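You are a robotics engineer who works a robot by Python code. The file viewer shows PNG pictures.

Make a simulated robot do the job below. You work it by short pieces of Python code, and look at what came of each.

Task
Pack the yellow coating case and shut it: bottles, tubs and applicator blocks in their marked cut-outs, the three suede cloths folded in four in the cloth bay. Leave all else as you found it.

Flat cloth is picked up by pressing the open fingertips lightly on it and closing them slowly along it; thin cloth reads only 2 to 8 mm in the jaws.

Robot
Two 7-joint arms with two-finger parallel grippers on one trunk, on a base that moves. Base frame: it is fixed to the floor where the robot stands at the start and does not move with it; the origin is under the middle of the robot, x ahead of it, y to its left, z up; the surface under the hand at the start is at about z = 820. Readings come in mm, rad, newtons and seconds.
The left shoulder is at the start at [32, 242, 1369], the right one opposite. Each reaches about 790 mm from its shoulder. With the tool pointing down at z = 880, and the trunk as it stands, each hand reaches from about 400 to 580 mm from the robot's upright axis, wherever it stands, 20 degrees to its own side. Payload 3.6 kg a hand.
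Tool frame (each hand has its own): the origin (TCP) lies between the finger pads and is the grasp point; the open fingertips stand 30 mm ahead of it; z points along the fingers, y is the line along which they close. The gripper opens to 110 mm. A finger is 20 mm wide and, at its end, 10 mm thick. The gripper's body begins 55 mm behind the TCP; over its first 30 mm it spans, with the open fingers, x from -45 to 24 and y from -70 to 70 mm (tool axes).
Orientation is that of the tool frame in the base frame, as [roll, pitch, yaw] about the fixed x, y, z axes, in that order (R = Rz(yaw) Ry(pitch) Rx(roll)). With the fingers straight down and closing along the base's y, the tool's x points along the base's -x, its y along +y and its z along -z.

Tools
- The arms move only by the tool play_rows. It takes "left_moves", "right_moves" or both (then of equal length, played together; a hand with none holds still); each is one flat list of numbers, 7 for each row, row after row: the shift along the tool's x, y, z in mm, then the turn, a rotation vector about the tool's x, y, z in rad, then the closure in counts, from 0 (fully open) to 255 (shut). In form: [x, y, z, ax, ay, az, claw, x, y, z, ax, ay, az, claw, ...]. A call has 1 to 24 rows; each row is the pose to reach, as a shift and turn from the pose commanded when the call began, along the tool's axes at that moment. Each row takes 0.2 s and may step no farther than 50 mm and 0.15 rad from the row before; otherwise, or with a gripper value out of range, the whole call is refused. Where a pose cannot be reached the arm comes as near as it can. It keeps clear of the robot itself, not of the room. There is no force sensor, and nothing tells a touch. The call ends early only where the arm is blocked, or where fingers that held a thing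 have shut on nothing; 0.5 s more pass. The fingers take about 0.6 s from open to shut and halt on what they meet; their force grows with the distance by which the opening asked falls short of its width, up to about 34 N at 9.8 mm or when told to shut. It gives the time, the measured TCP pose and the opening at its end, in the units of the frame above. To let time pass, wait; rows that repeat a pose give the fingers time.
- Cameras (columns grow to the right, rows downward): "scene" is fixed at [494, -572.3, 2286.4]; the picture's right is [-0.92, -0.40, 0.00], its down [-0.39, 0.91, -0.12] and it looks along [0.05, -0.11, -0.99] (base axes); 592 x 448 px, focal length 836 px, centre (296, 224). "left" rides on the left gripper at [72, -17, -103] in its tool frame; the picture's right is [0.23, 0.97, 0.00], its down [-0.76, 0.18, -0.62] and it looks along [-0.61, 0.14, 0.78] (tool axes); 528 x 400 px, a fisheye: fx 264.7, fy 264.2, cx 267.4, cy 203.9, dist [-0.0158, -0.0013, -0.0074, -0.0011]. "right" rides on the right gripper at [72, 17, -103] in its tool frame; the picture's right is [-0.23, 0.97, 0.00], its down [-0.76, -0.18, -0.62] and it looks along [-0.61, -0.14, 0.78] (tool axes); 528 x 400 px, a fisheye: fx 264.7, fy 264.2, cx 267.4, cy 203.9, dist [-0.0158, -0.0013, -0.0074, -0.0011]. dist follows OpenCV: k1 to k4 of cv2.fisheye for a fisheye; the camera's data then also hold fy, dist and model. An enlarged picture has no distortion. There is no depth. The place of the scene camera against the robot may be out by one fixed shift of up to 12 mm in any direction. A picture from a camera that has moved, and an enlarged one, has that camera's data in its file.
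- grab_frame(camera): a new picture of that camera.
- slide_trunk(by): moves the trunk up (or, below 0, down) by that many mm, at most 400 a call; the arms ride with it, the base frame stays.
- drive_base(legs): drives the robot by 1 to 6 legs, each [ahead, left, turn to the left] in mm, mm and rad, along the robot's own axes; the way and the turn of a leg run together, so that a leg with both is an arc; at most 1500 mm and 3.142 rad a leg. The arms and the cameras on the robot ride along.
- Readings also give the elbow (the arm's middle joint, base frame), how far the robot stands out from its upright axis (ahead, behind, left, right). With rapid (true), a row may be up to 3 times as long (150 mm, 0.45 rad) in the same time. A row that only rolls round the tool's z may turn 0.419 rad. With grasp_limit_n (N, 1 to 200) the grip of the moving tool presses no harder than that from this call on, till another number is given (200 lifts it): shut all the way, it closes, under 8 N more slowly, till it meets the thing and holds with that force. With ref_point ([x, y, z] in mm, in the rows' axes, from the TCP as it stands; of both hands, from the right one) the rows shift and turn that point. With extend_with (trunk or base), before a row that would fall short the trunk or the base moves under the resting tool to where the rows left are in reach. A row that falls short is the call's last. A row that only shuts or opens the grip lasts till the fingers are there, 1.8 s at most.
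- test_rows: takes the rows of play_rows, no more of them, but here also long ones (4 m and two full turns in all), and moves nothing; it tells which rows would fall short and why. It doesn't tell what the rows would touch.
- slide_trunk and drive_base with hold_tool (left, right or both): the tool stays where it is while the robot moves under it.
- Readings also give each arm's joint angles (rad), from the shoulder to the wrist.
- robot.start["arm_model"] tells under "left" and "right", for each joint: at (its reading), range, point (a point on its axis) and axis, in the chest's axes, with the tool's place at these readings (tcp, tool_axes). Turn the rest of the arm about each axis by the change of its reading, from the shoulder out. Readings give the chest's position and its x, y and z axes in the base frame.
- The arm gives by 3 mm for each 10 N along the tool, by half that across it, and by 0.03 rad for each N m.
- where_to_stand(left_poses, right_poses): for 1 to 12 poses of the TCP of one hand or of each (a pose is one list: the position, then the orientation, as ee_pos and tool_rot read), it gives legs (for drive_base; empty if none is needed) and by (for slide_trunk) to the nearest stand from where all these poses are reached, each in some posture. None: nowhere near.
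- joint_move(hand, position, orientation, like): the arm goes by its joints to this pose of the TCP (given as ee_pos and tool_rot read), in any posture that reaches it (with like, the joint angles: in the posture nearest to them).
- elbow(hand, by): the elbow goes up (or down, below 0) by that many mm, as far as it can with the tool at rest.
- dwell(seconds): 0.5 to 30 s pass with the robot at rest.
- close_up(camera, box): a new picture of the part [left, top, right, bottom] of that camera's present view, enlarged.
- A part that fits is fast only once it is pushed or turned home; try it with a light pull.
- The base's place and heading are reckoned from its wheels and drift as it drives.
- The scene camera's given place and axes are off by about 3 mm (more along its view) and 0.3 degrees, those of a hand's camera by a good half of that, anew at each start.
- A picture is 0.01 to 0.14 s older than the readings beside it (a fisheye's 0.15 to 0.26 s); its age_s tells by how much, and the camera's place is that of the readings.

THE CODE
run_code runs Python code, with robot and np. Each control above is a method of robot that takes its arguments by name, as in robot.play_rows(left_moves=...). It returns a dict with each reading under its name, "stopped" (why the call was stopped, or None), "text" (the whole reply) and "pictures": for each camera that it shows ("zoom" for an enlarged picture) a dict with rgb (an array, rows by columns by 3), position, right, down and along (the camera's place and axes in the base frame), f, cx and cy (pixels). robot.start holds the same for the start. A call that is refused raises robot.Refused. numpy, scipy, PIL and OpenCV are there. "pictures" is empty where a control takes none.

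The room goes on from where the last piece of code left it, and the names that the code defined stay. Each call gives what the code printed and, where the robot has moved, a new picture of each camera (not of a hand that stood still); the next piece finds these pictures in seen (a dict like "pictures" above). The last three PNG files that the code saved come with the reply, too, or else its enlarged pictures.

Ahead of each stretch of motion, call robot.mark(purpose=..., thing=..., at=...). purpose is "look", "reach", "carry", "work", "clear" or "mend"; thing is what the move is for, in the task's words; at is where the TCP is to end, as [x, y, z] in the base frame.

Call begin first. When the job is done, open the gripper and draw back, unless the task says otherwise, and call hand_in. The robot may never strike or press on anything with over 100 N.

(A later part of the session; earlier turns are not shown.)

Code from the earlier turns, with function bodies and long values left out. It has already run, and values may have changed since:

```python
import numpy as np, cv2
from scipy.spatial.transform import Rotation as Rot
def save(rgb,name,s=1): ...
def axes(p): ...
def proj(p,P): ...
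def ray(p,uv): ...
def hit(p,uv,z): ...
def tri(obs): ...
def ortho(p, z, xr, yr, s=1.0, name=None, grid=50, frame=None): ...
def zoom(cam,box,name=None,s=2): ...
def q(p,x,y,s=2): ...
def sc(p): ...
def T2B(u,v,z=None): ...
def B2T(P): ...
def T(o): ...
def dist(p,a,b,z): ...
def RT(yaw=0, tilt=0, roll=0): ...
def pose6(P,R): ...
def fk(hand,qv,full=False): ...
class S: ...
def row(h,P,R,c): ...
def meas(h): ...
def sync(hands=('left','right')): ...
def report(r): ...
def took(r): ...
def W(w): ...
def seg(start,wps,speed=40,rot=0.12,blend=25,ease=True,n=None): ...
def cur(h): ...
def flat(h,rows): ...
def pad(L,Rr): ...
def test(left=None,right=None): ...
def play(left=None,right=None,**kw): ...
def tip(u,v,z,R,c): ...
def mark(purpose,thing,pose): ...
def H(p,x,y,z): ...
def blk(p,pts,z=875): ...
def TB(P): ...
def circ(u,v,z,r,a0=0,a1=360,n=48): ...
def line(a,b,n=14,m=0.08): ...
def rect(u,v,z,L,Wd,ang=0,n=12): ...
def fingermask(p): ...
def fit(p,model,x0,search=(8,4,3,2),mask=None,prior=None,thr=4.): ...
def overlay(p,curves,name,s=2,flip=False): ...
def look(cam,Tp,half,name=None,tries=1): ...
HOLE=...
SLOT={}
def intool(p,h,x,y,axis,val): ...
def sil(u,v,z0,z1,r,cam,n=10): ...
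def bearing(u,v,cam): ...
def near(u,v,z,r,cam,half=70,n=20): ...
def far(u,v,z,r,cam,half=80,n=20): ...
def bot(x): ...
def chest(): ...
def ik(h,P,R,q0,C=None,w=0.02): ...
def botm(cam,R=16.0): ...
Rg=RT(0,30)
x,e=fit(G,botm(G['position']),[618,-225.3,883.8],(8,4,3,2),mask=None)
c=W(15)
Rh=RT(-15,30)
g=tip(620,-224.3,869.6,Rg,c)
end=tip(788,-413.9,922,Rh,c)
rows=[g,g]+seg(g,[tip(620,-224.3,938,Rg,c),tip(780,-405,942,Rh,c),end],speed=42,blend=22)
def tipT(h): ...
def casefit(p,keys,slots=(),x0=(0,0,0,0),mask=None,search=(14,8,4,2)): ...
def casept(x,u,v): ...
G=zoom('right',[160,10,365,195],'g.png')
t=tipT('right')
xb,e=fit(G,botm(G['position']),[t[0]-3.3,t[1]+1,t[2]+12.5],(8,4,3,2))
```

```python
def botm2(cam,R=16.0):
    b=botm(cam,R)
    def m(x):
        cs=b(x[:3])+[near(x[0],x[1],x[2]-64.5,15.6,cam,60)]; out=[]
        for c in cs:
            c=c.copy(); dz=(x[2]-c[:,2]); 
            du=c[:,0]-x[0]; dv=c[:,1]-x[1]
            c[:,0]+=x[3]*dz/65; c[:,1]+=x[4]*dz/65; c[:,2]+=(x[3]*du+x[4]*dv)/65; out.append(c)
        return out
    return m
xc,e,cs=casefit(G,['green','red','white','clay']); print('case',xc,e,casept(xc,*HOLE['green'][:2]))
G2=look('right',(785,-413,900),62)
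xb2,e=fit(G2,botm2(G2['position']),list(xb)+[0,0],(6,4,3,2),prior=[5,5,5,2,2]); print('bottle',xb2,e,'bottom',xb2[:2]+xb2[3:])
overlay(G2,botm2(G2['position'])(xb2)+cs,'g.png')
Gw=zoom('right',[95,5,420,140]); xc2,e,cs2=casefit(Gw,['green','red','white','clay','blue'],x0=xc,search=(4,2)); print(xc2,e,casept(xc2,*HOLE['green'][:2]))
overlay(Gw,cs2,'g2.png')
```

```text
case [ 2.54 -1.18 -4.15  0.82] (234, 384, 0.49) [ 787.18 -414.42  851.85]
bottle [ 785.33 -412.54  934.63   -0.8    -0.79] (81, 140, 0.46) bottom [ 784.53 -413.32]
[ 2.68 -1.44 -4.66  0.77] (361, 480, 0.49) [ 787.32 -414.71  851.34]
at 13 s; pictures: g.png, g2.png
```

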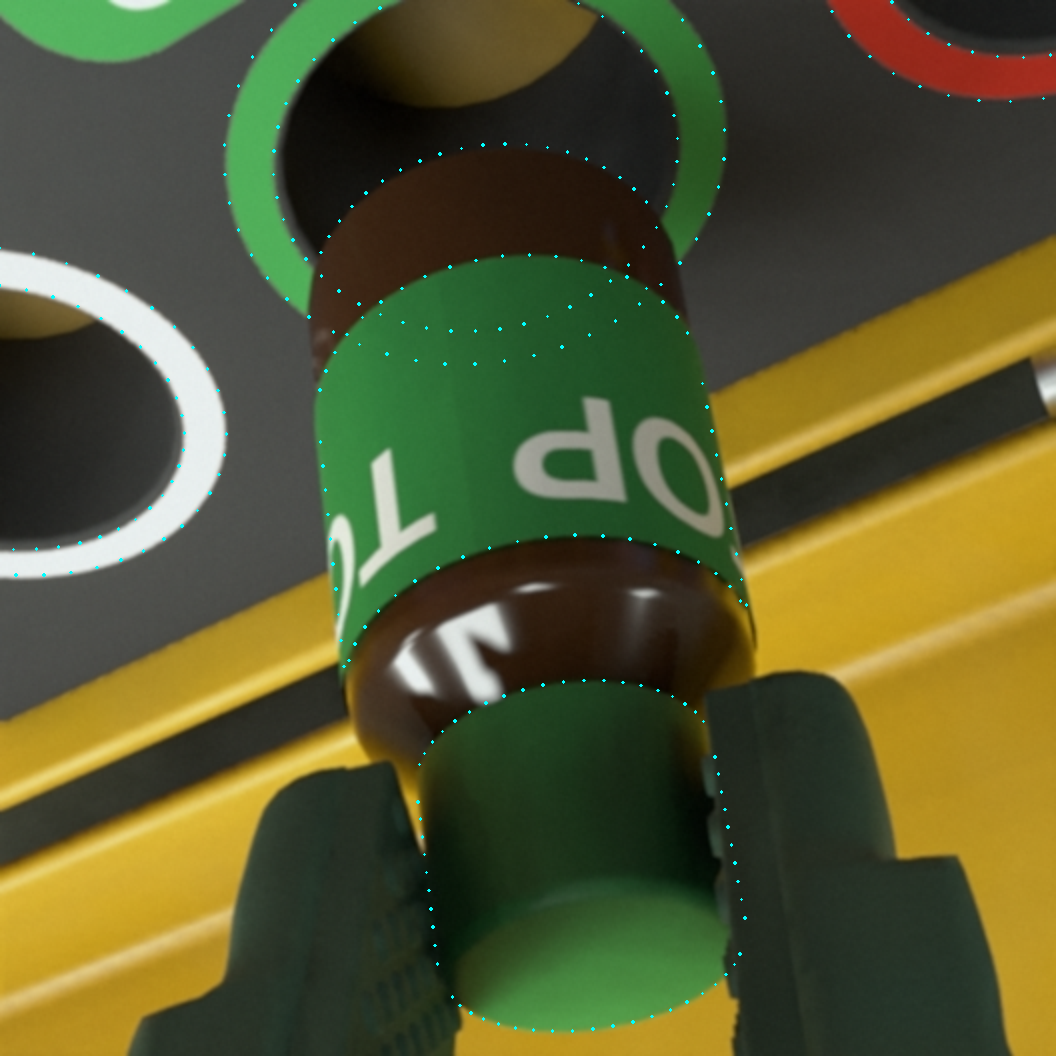

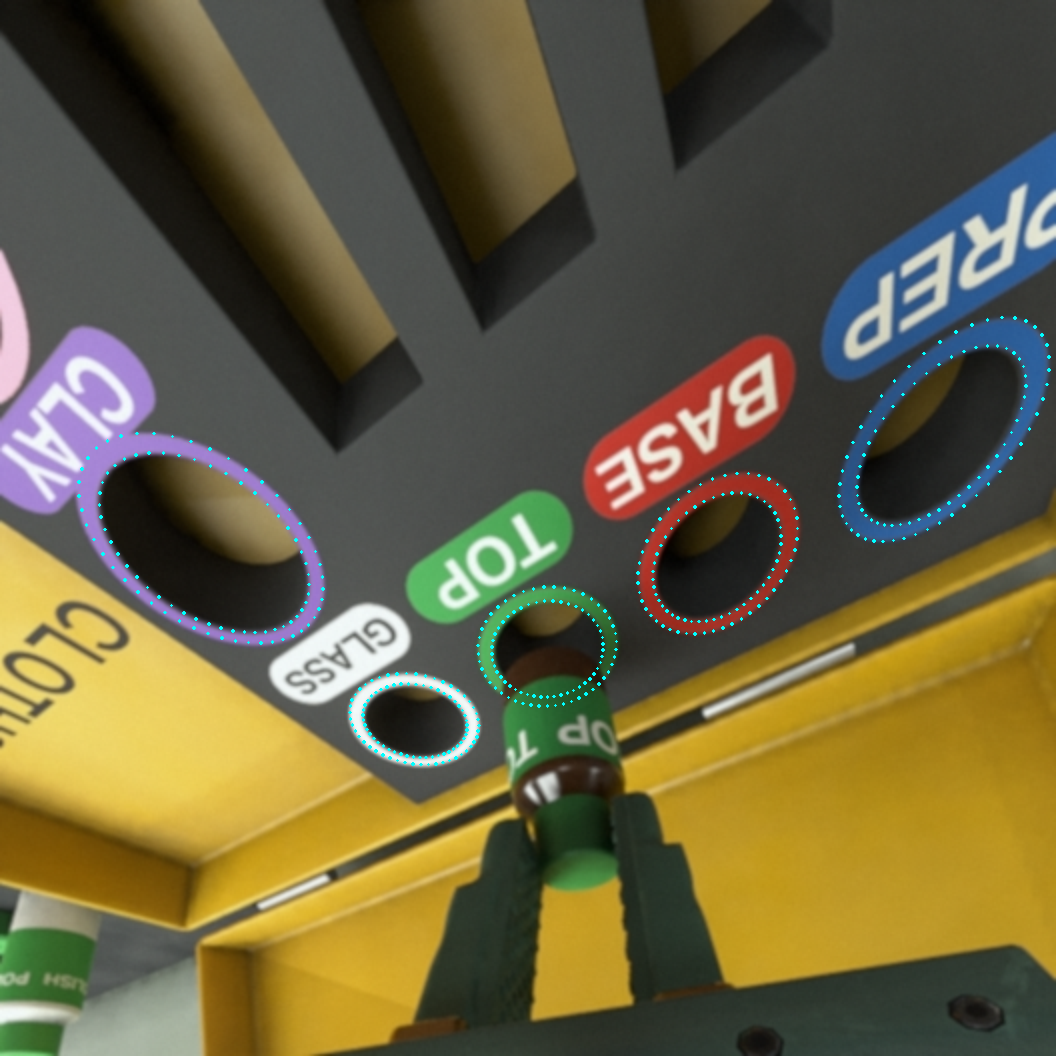

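```python
def depth(p,top,bot_,ztop):
    X=hit(*q(p,*top),ztop); d=ray(*q(p,*bot_)); o=p['position']; s=((X-o)[:2]@d[:2])/(d[:2]@d[:2]); Y=o+s*d; return B2T(X),B2T(Y)
print(depth(Gw,(337,453),(344,383),851.4)); print(depth(Gw,(424,381),(398,337),851.4)); print(depth(Gw,(484,331),(477,263),851.4))
print(depth(Gw,(596,238),(577,175),851.4))
```

```text
(array([ 715.73, -429.35,  851.4 ]), array([ 715.87, -429.25,  822.03]))
(array([ 715.6 , -404.23,  851.4 ]), array([ 711.89, -407.96,  837.41]))
(array([ 715.47, -389.03,  851.4 ]), array([ 715.45, -389.08,  822.06]))
(array([ 715.31, -364.48,  851.4 ]), array([ 715.31, -364.61,  822.51]))
at 13 s; pictures: none, as the robot has not moved
```

```python
def shift(pose,du=0,dv=0,dz=0,c=None,R=None): return (pose[0]+T2B(du,dv,dz),pose[1] if R is None else R,pose[2] if c is None else c)
def insert(du,dv,dz,wopen,thing,dyaw=0,first=8):
    sync(['right']); s=cur('right'); R=Rot.from_euler('z',np.radians(dyaw)).as_matrix()@s[1]
    base=(s[0]+30*s[1][:,2]-30*R[:,2],R,s[2])
    zs=[-first*0.4,-first,-first-7,-first-15]; n=int(np.ceil((-dz-first-15-2)/12.)); zs+=list(np.linspace(-first-15,dz+2,n+1)[1:])+[dz]
    rows=[shift(base,du,dv,z) for z in zs]
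    mark('carry',thing,rows[-1]); play(right=rows); return rows[-1]
e=insert(2.3,-1.1,-47.2,36,'TOP bottle')
G=look('right',(787,-414,865),70,'g.png')
```

```text
t 14.3 stopped: None
  left T [531.59 281.63 950.3 ] tip [543.83 278.45 923.09] w 59.5 elbow [ 306.91  551.09 1115.  ] q [1.86, 1.18, -1.57, 2.32, -2.33, 1.58, -2.69]
  right T [ 776.43 -410.88  901.3 ] tip [ 790.92 -414.72  875.31] w 21.8 elbow [ 396.62 -405.59 1038.  ] q [1.45, 0.75, -1.0, 1.01, 1.39, -1.46, 0.86]
    right err T [ 0.16  0.21 -0.2 ] rot deg [0.   0.07 0.09]
at 14 s; pictures: scene, right, g.png
```

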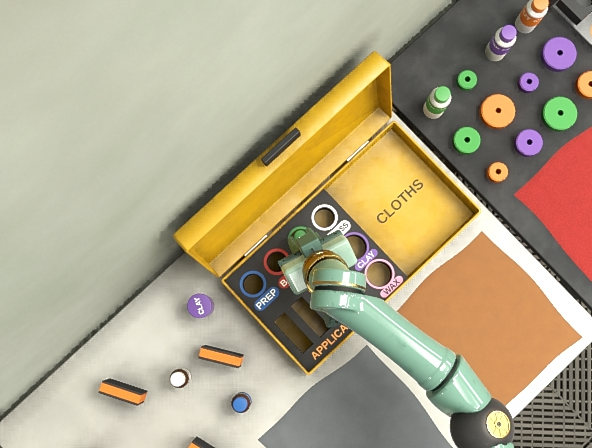

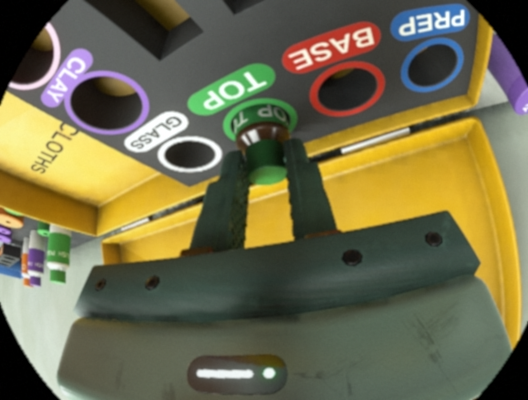

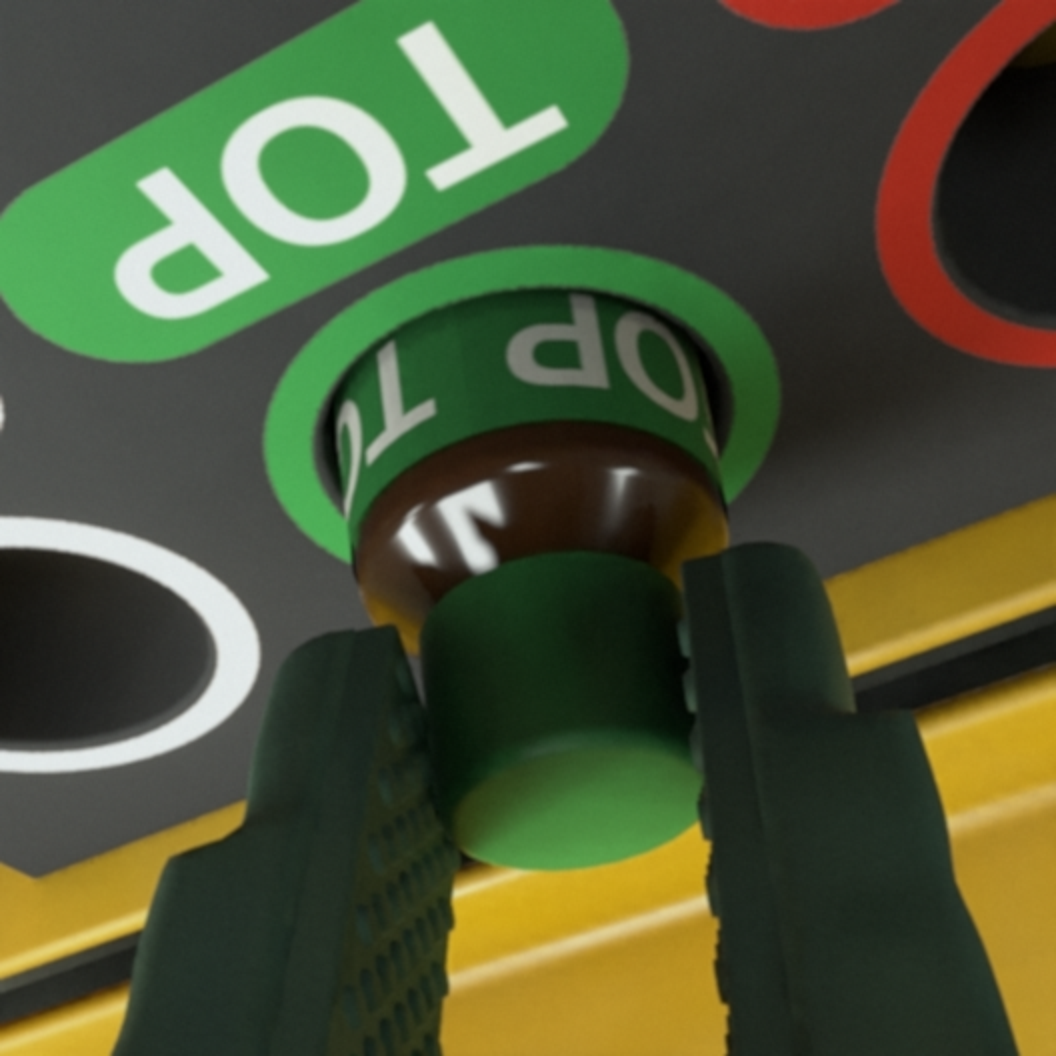

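```python
def tipc(h):
    P,R=S.cmd[h]; return B2T(P+30*R[:,2])
def release(w,thing,h='right'):
    s=cur(h); p=(s[0],s[1],W(w)); mark('clear',thing,p); play(**{h:[p]})
def reach(u,v,z,yaw,tilt,w,thing,zfly=905,via=()):
    sync(['right']); s=cur('right'); t=tipT('right'); R=RT(yaw,tilt); back=-s[1][:,2]; bz=B2T(back)
    k=(zfly-t[2])/bz[2]
    a=np.radians(yaw); d=(zfly-z)*np.tan(np.radians(tilt))*0.5
    wps=[tip(t[0]+bz[0]*k*0.5,t[1]+bz[1]*k*0.5,zfly,s[1],s[2])]+list(via)+[tip(u-d*np.cos(a),v-d*np.sin(a),zfly,R,W(w))]
    r1=seg(s,wps,speed=45,rot=0.13,blend=14); g=tip(u,v,z,R,W(w))
    rows=seg(s,wps+[g],speed=40,rot=0.12,blend=10)
    # a gentler last stretch
    last=rows[-1]; prev=rows[-2]
    if np.linalg.norm(last[0]-prev[0])>14: rows.insert(-1,(last[0]*0.65+prev[0]*0.35,last[1],last[2]))
    mark('reach',thing,g); play(right=rows)
release(36,'TOP bottle')
reach(657.5,-151.5,870,0,30,44,'PREP bottle',zfly=912)
def seebottle(u,v,zt=882.6):
    G=look('right',(u,v,860),80); m=botm(G['position'])
    x,e=fit(G,m,[u,v,zt],(14,8,4,3,2)); print('bottle',x,e,'tip',tipT('right')); overlay(G,m(x),'g.png'); return x
xb=seebottle(654,-151.5)
```

```text
t 14.8 stopped: None
  left T [531.67 281.45 950.  ] tip [543.91 278.26 922.79] w 59.5 elbow [ 306.91  551.09 1115.  ] q [1.86, 1.18, -1.57, 2.32, -2.33, 1.58, -2.69]
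  right T [ 777.01 -410.95  900.4 ] tip [ 791.48 -414.76  874.4 ] w 35.8 elbow [ 396.62 -405.59 1038.  ] q [1.45, 0.75, -1.0, 1.01, 1.38, -1.46, 0.86]
    right err T [ 0.74  0.13 -1.1 ] rot deg [0.07 0.09 0.11]
t 17.6 stopped: None
  left T [531.72 281.58 950.1 ] tip [543.96 278.39 922.89] w 59.5 elbow [ 306.95  551.   1114.1 ] q [1.86, 1.18, -1.57, 2.32, -2.33, 1.58, -2.69]
  right T [ 641.71 -150.94  896.7 ] tip [ 656.75 -151.01  870.74] w 44.8 elbow [ 397.62 -395.34 1015.  ] q [1.4, 0.72, -1.2, 1.93, 1.43, -1.84, 1.68]
    right err T [-0.79  0.56  0.72] rot deg [-0.06 -0.06 -0.21]
bottle [ 654.67 -151.52  881.79] (102, 120, 0.45) tip [ 656.75 -151.01  870.74]
at 18 s; pictures: scene, right, g.png
```

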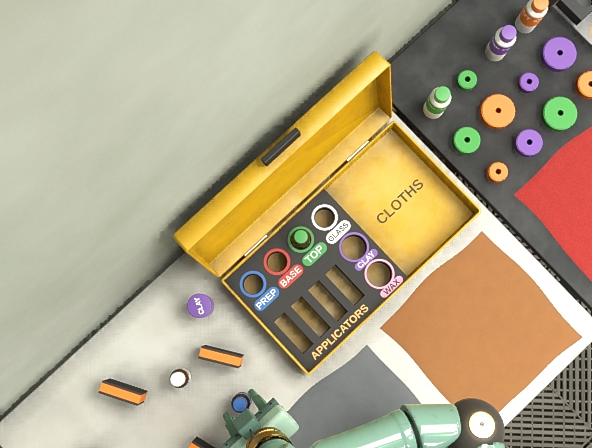

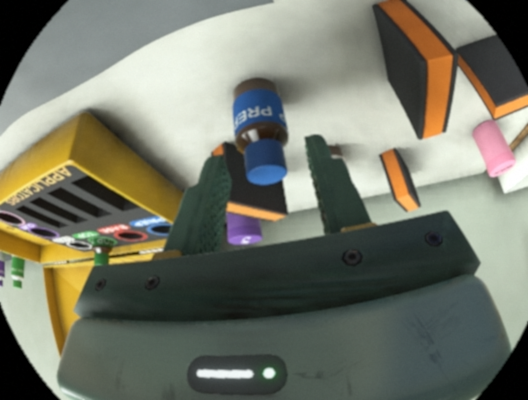

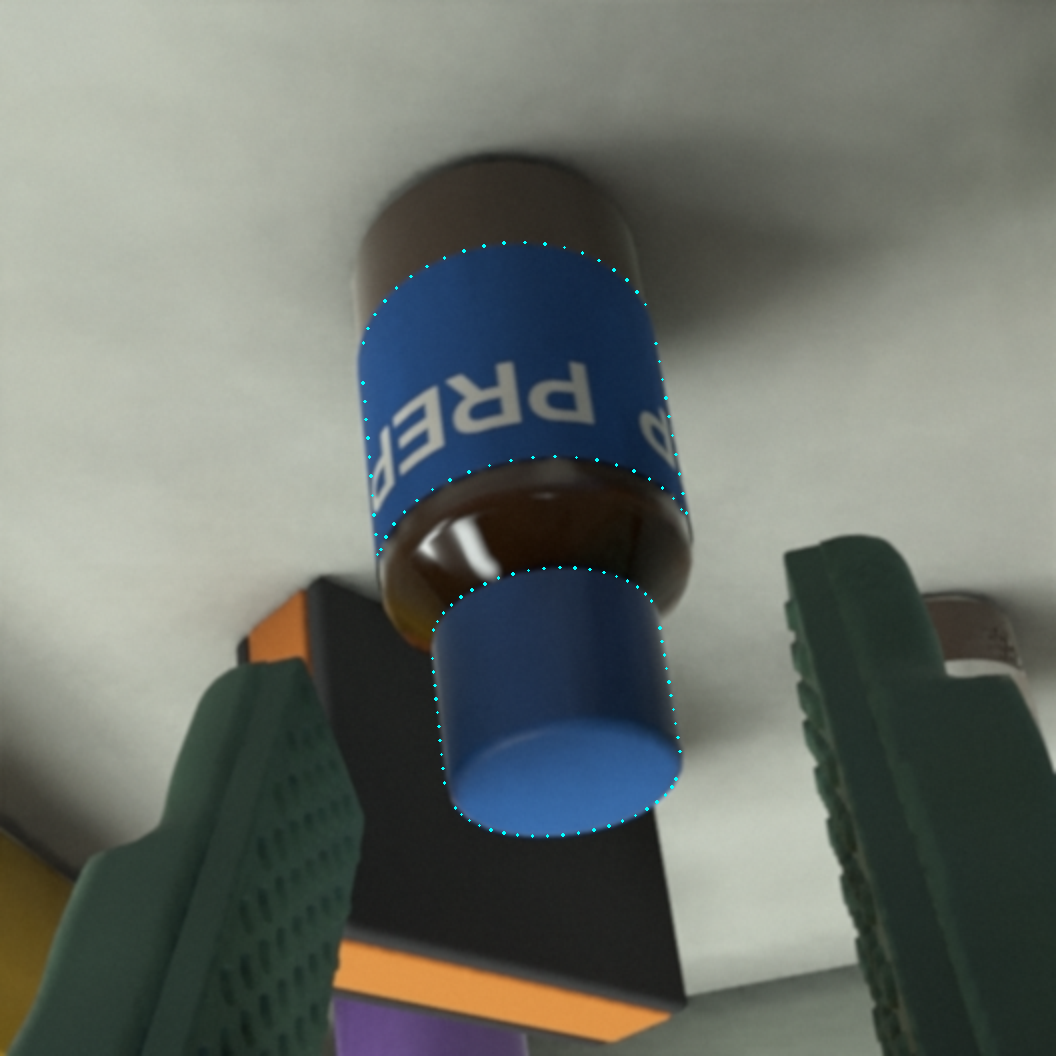

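```python
def carry(gp,yaw,tilt,wclose,ep,eyaw,thing,zfly=946,via=None):
    sync(['right']); c=W(wclose); R=RT(yaw,tilt); Re=RT(eyaw,tilt); s=cur('right')
    g=tip(*gp,R,c); end=tip(*ep,Re,c)
    first=[]
    if np.linalg.norm(g[0]-s[0])>2.5 or Rot.from_matrix(R@s[1].T).magnitude()>0.03: first=[(g[0],g[1],s[2])]
    d=np.array(ep[:2])-np.array(gp[:2]); d=d/np.linalg.norm(d)
    wps=[tip(gp[0],gp[1],zfly,R,c)]+(via or [])+[tip(ep[0]-d[0]*6,ep[1]-d[1]*6,zfly,Re,c),end]
    rows=first+[g,g]+seg(g,wps,speed=42,blend=16)
    mark('carry',thing,end); play(right=rows)
def checkbottle(key,keys,xc0):
    t=tipT('right'); Gw=zoom('right',[130,10,390,170]); xc,e,cs=casefit(Gw,keys,x0=xc0,search=(8,5,3,2)); h=casept(xc,*HOLE[key][:2]); print('case',xc,e,'hole',h)
    G2=look('right',(t[0]-3,t[1],t[2]-22),62); m=botm2(G2['position']); a=np.radians(bearing(t[0],t[1],G2['position']))
    x,e=fit(G2,m,[t[0]-3*np.cos(a),t[1]-3*np.sin(a),t[2]+12.5,0,0],(10,6,4,3,2),prior=[5,5,5,2,2]); b=np.r_[x[:2]+x[3:],x[2]-65]; print('bottle',x,e,'bottom',b,'=> move',h-b-[0,0,29.3])
    overlay(G2,m(x)+cs,'g.png'); overlay(Gw,cs,'g2.png'); return xc,h-b-[0,0,29.3]
carry((657.7,-151.2,869),0,30,15,(788.7,-302.7,920),-5,'PREP bottle')
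XC,mv=checkbottle('blue',['blue','red','green'],xc2)
```

```text
t 20.3 stopped: None
  left T [531.67 281.45 950.2 ] tip [543.91 278.26 922.99] w 59.5 elbow [ 306.95  551.   1114.1 ] q [1.86, 1.18, -1.57, 2.32, -2.33, 1.58, -2.69]
  right T [ 774.96 -301.16  945.4 ] tip [ 789.91 -302.27  919.41] w 21.8 elbow [ 412.42 -386.5  1046.  ] q [1.51, 0.68, -1.01, 1.22, 1.46, -1.64, 1.0]
    right err T [ 1.21  0.23 -0.58] rot deg [ 0.26 -0.1   0.26]
case [ 2.53 -0.3  -3.8   0.79] (202, 288, 0.46) hole [ 785.83 -301.58  852.2 ]
bottle [ 786.87 -301.84  932.43   -0.57   -0.94] (84, 140, 0.47) bottom [ 786.3  -302.79  867.43] => move [ -0.47   1.2  -44.53]
at 20 s; pictures: scene, right, g.png, g2.png
```

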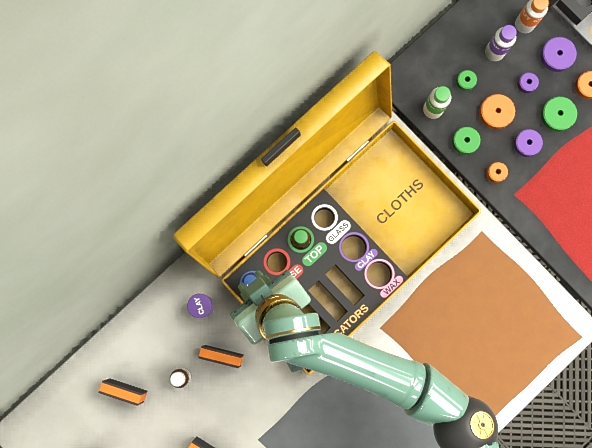

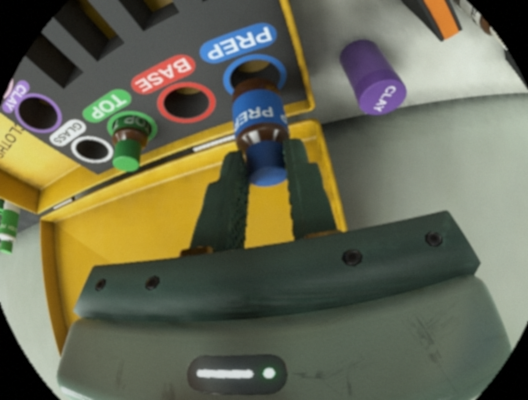

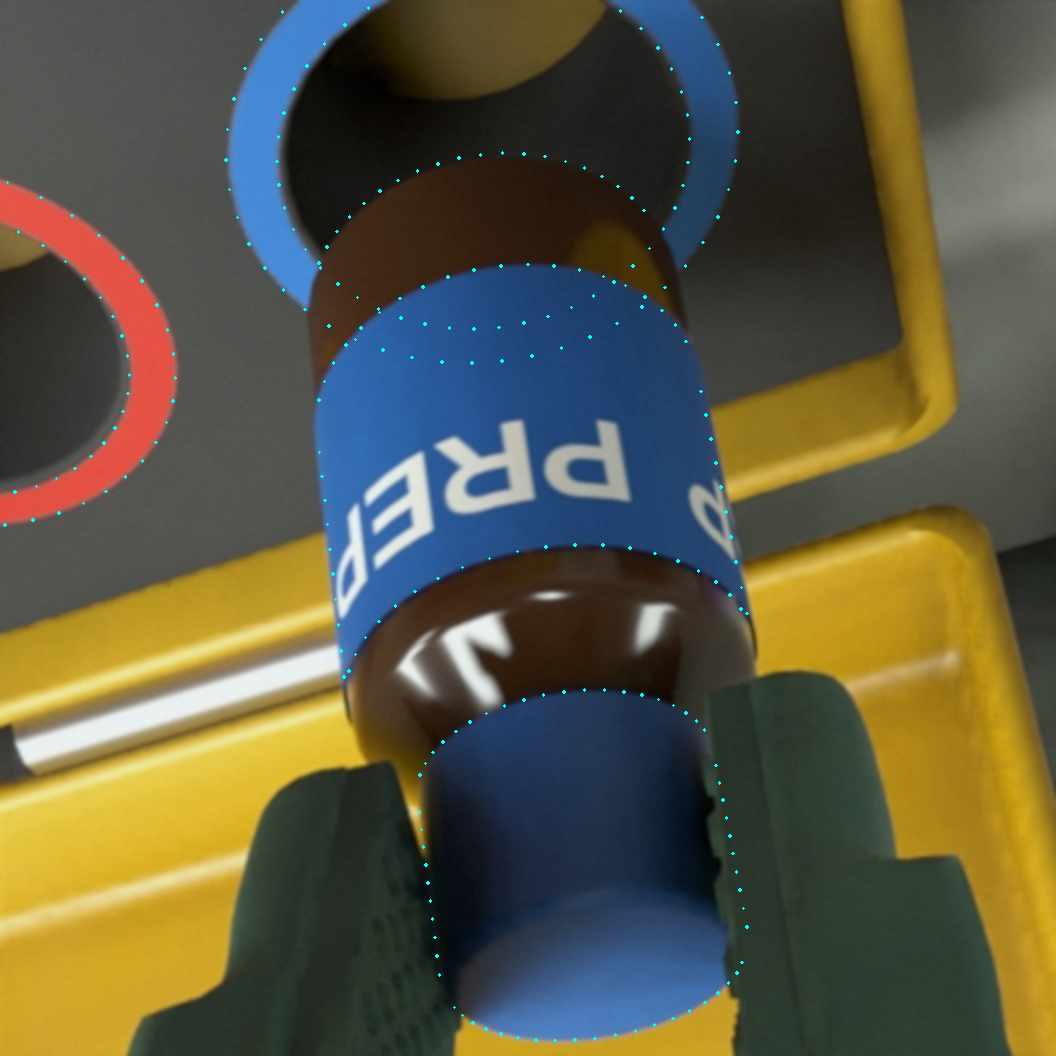

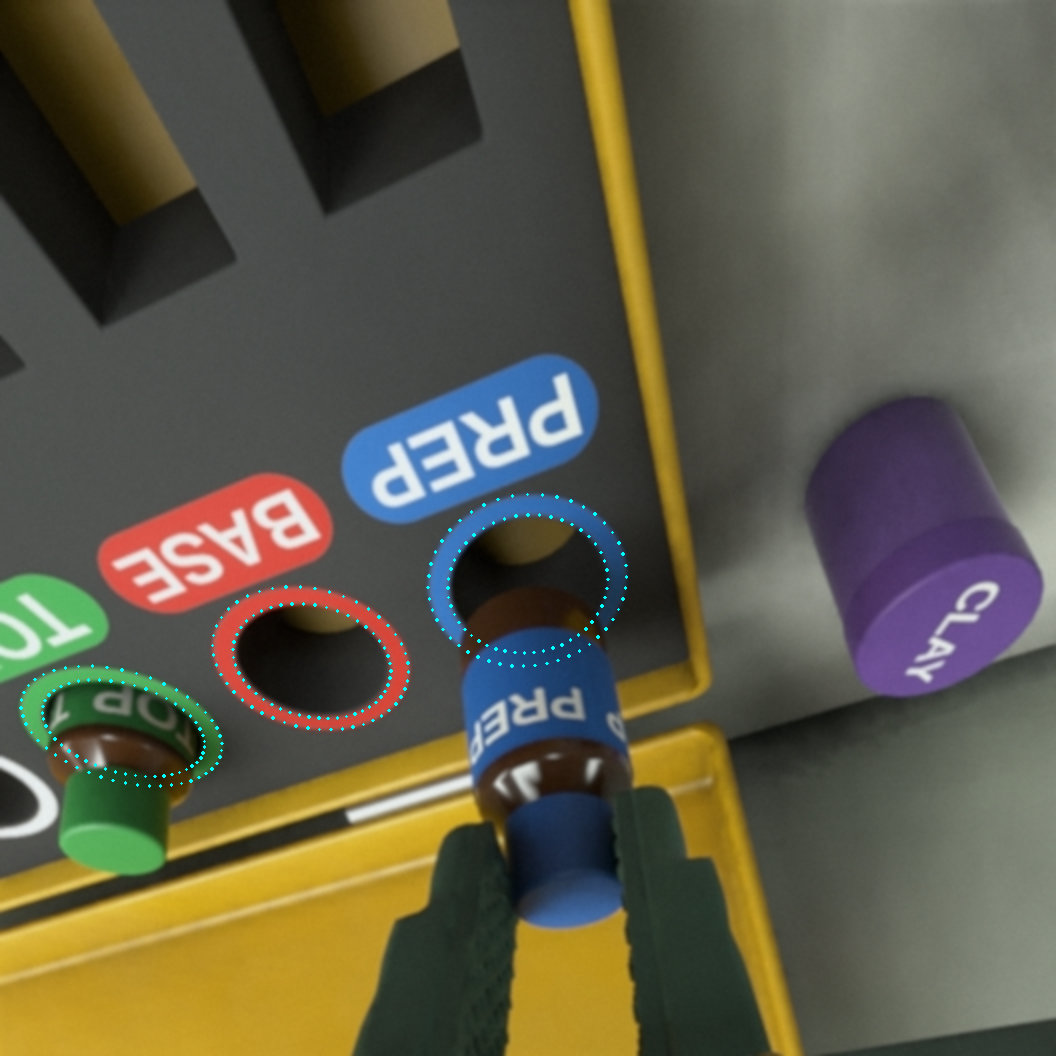

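```python
Gc=look('right',(819,-210,850),50)
cam=Gc['position']
def tubfull(x):
    u,v,zt,hl,hb,Rb=x
    return [far(u,v,zt-.5,20.4,cam,85),near(u,v,zt-hl,20.6,cam,70),near(u,v,zt-hb,Rb,cam,70)]+sil(u,v,zt-hl,zt-1,20.6,cam,6)+sil(u,v,zt-hb+2,zt-hl-2,Rb,cam)
x,e=fit(Gc,tubfull,[819,-210,872,11,54,20],(16,10,5,3,2),prior=[9,9,3,2,2,.5],thr=2); print(x,e); overlay(Gc,tubfull(x),'g.png')
TUB=x.copy()
insert(-0.5,1.2,-44.5,36,'PREP bottle')
G=look('right',(787,-302,865),70,'g2.png')
```

```text
[ 819.62 -211.06  869.28   11.58   55.68   19.97] (78, 92, 0.33)
t 22.0 stopped: None
  left T [531.72 281.58 950.1 ] tip [543.96 278.39 922.89] w 59.5 elbow [ 306.95  551.   1114.1 ] q [1.86, 1.18, -1.57, 2.32, -2.33, 1.58, -2.69]
  right T [ 774.39 -300.1   901.1 ] tip [ 789.34 -301.18  875.11] w 21.8 elbow [ 407.95 -386.49 1026.  ] q [1.43, 0.68, -1.02, 1.22, 1.39, -1.53, 0.97]
    right err T [-0.07 -0.14  0.2 ] rot deg [ 0.04 -0.02  0.03]
at 22 s; pictures: scene, right, g.png, g2.png
```

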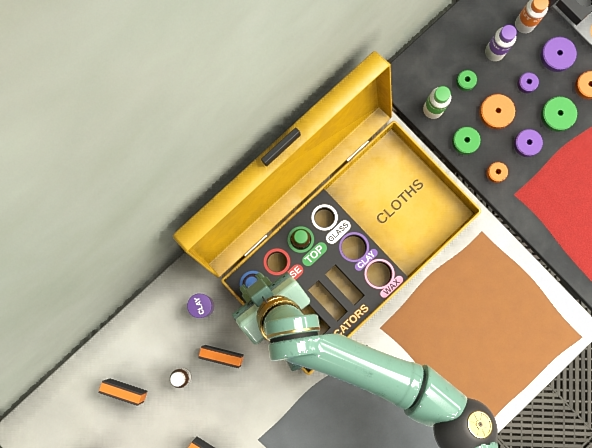

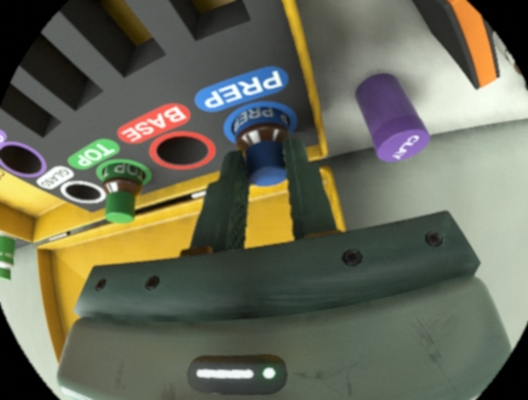

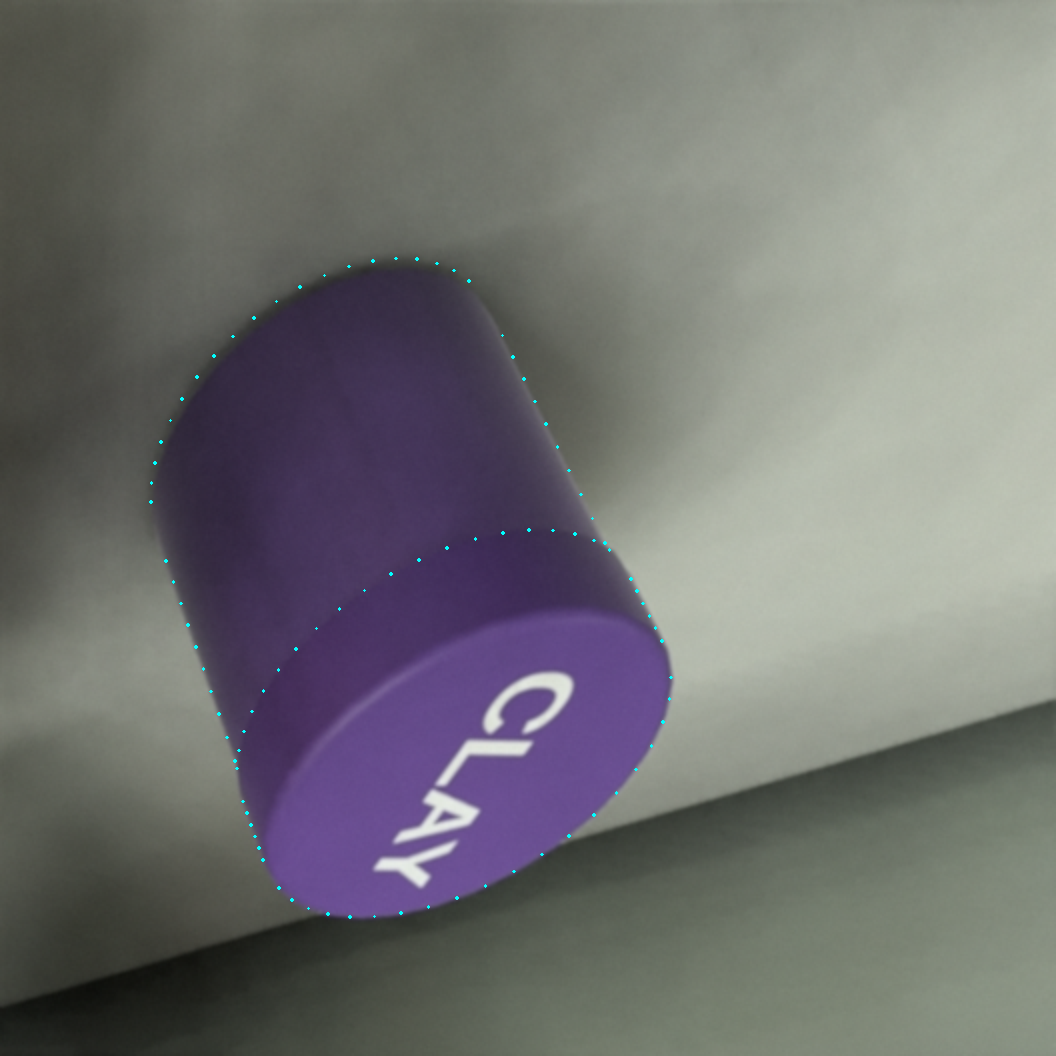

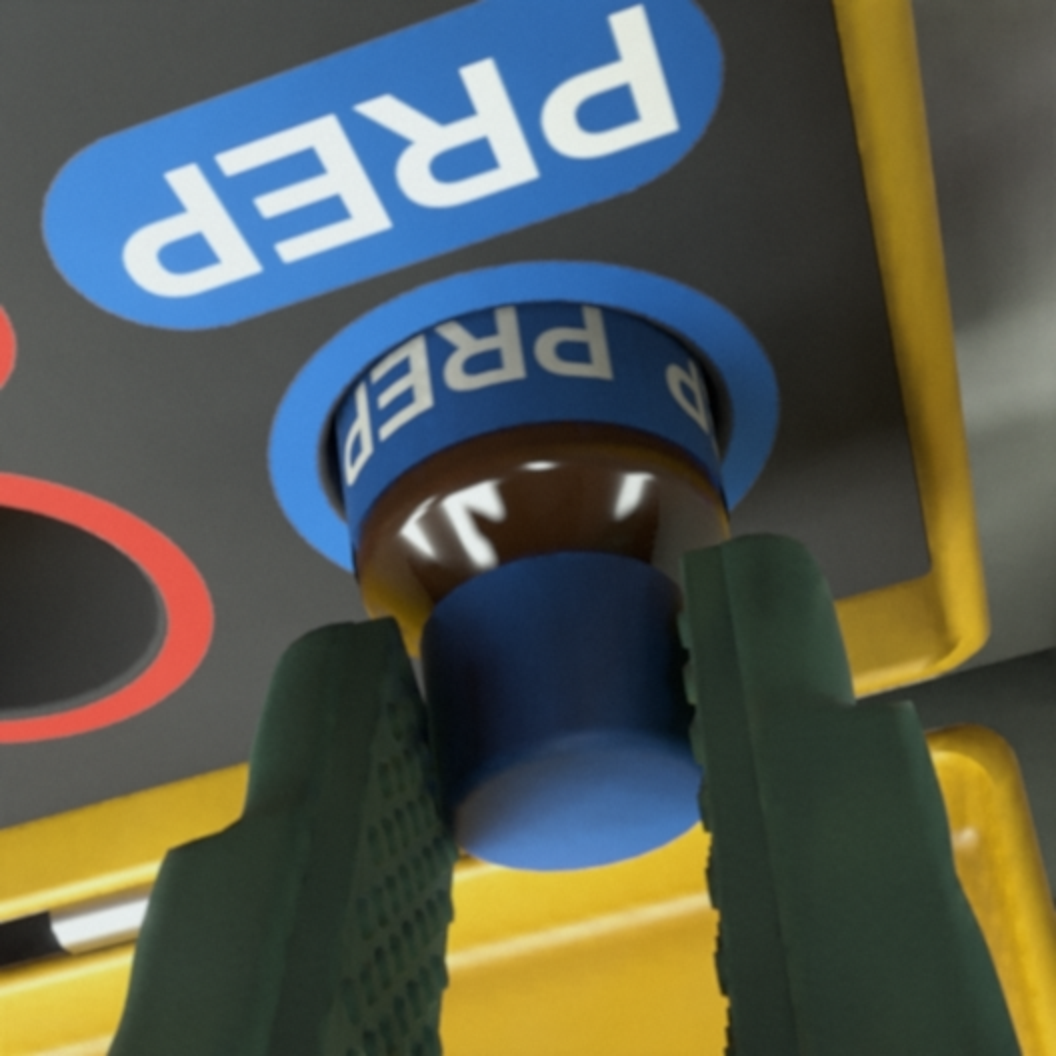

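```python
def tubm(cam):
    def m(x):
        u,v,zt=x[:3]; cs=[far(u,v,zt-.5,20.4,cam,85),near(u,v,zt-11.6,20.6,cam,70),near(u,v,zt-53.5,19.6,cam,65)]+sil(u,v,zt-11.6,zt-1,20.6,cam,6)+sil(u,v,zt-51,zt-14,20,cam,14)
        if len(x)==3: return cs
        out=[]
        for c in cs:
            c=c.copy(); dz=(x[2]-c[:,2]); du=c[:,0]-x[0]; dv=c[:,1]-x[1]
            c[:,0]+=x[3]*dz/54; c[:,1]+=x[4]*dz/54; c[:,2]+=(x[3]*du+x[4]*dv)/54; out.append(c)
        return out
    return m
def seetub(u,v,zt=870):
    G=look('right',(u,v,848),80); m=tubm(G['position'])
    x,e=fit(G,m,[u,v,zt],(14,8,4,3,2),thr=2); print('tub',x,e,'tip',tipT('right')); overlay(G,m(x),'g.png'); return x
release(36,'PREP bottle')
reach(822.5,-211.2,857.5,-8,30,60,'CLAY tub',zfly=906)
xt=seetub(819.6,-211)
```

```text
t 22.7 stopped: None
  left T [531.72 281.58 950.1 ] tip [543.96 278.39 922.89] w 59.5 elbow [ 306.95  551.   1114.1 ] q [1.86, 1.18, -1.57, 2.32, -2.33, 1.58, -2.69]
  right T [ 774.26 -300.05  900.8 ] tip [ 789.18 -301.16  874.8 ] w 35.8 elbow [ 407.95 -386.49 1026.  ] q [1.43, 0.68, -1.02, 1.22, 1.39, -1.53, 0.97]
    right err T [-0.2  -0.09 -0.1 ] rot deg [0.03 0.05 0.  ]
t 24.6 stopped: None
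  left T [531.81 281.62 949.9 ] tip [544.   278.45 922.67] w 59.5 elbow [ 306.87  551.18 1115.1 ] q [1.86, 1.18, -1.57, 2.32, -2.33, 1.58, -2.69]
  right T [ 807.78 -209.36  883.5 ] tip [ 822.71 -211.55  857.57] w 59.2 elbow [ 447.91 -310.12 1029.1 ] q [1.49, 0.41, -1.12, 1.0, 1.27, -1.5, 1.11]
    right err T [ 0.13 -0.25  0.02] rot deg [-0.34 -0.02  0.14]
tub [ 819.51 -211.22  872.51] (49, 100, 0.93) tip [ 822.71 -211.55  857.57]
at 25 s; pictures: scene, right, g.png
```

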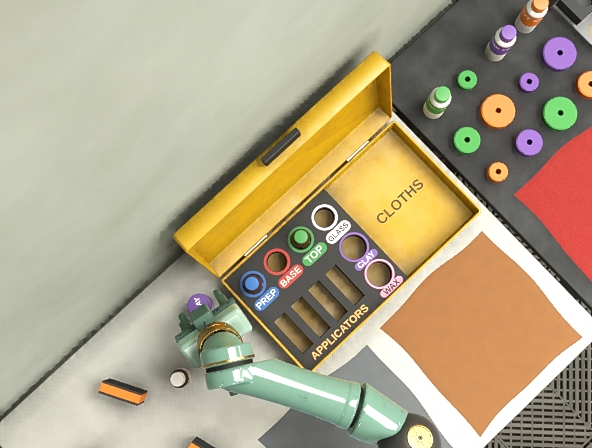

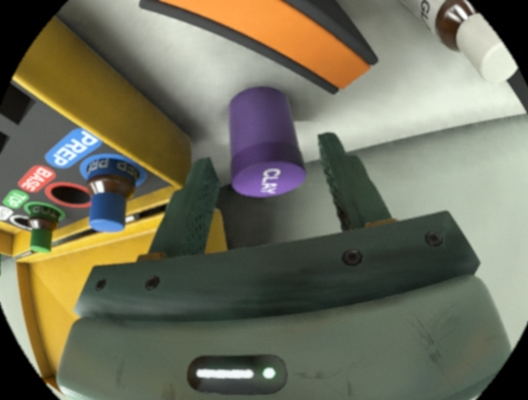

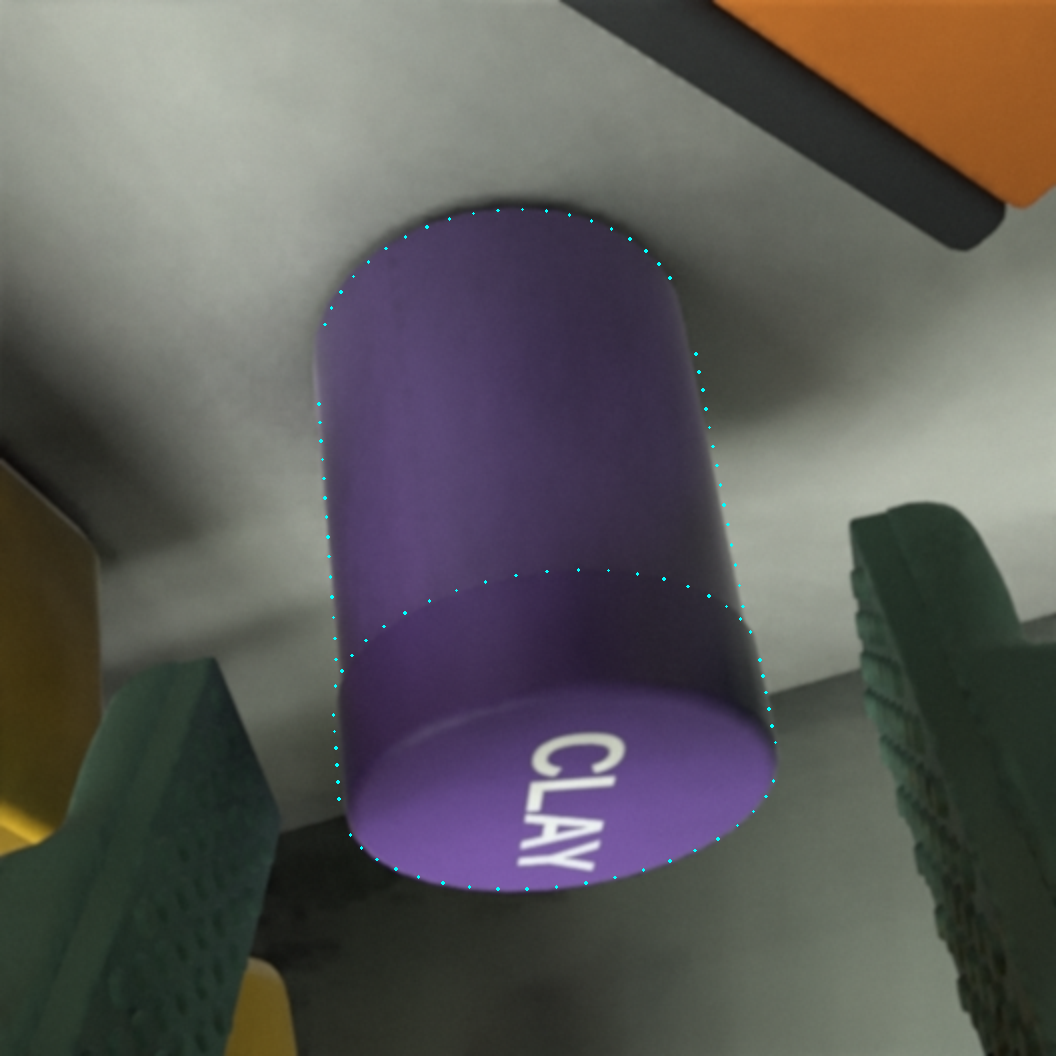

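```python
def checktub(key,keys,slots,xc0,dep=14.5):
    t=tipT('right'); Gw=zoom('right',[130,10,390,170]); xc,e,cs=casefit(Gw,keys,slots,x0=xc0,search=(8,5,3,2)); h=casept(xc,*HOLE[key][:2]); print('case',xc,e,'hole',h)
    G2=look('right',(t[0]-3,t[1],t[2]-18),68); m=tubm(G2['position']); P,R=meas('right'); a=np.arctan2(*B2T(R[:,2])[1::-1])
    x,e=fit(G2,m,[t[0]-3.2*np.cos(a),t[1]-3.2*np.sin(a),t[2]+dep,0,0],(10,6,4,3,2),prior=[5,5,5,1,1],thr=2); b=np.r_[x[:2]+x[3:],x[2]-54]; print('tub',x,e,'rel tip',x[:3]-t,'bottom',b,'=> move',h-b-[0,0,29.3])
    overlay(G2,m(x)+cs,'g.png'); overlay(Gw,cs,'g2.png'); return xc,h-b-[0,0,29.3]
carry((822.6,-211.2,857.6),-8,30,33,(719.2,-474,907),-15,'CLAY tub',zfly=941,via=[tip(785,-255,943,RT(-10,30),W(33))])
XC,mv=checktub('clay',['clay','white','green'],(),xc2)
```

```text
t 27.7 stopped: None
  left T [531.54 281.5  950.3 ] tip [543.77 278.31 923.09] w 59.5 elbow [ 306.87  551.18 1115.1 ] q [1.86, 1.18, -1.57, 2.32, -2.33, 1.58, -2.69]
  right T [ 703.26 -470.06  932.8 ] tip [ 717.61 -473.93  906.74] w 40.0 elbow [ 328.24 -469.01 1048.  ] q [1.37, 1.05, -0.92, 1.33, 1.53, -1.55, 0.91]
    right err T [-1.45  0.06 -0.18] rot deg [ 0.34  0.14 -0.39]
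case [ 2.43 -0.16 -6.59  0.62] (162, 288, 0.31) hole [ 715.59 -472.27  849.41]
tub [ 713.73 -472.38  923.1    -0.66   -0.44] (66, 100, 0.52) rel tip [-3.87  1.55 16.37] bottom [ 713.07 -472.82  869.1 ] => move [  2.52   0.55 -48.99]
at 28 s; pictures: scene, right, g.png, g2.png
```

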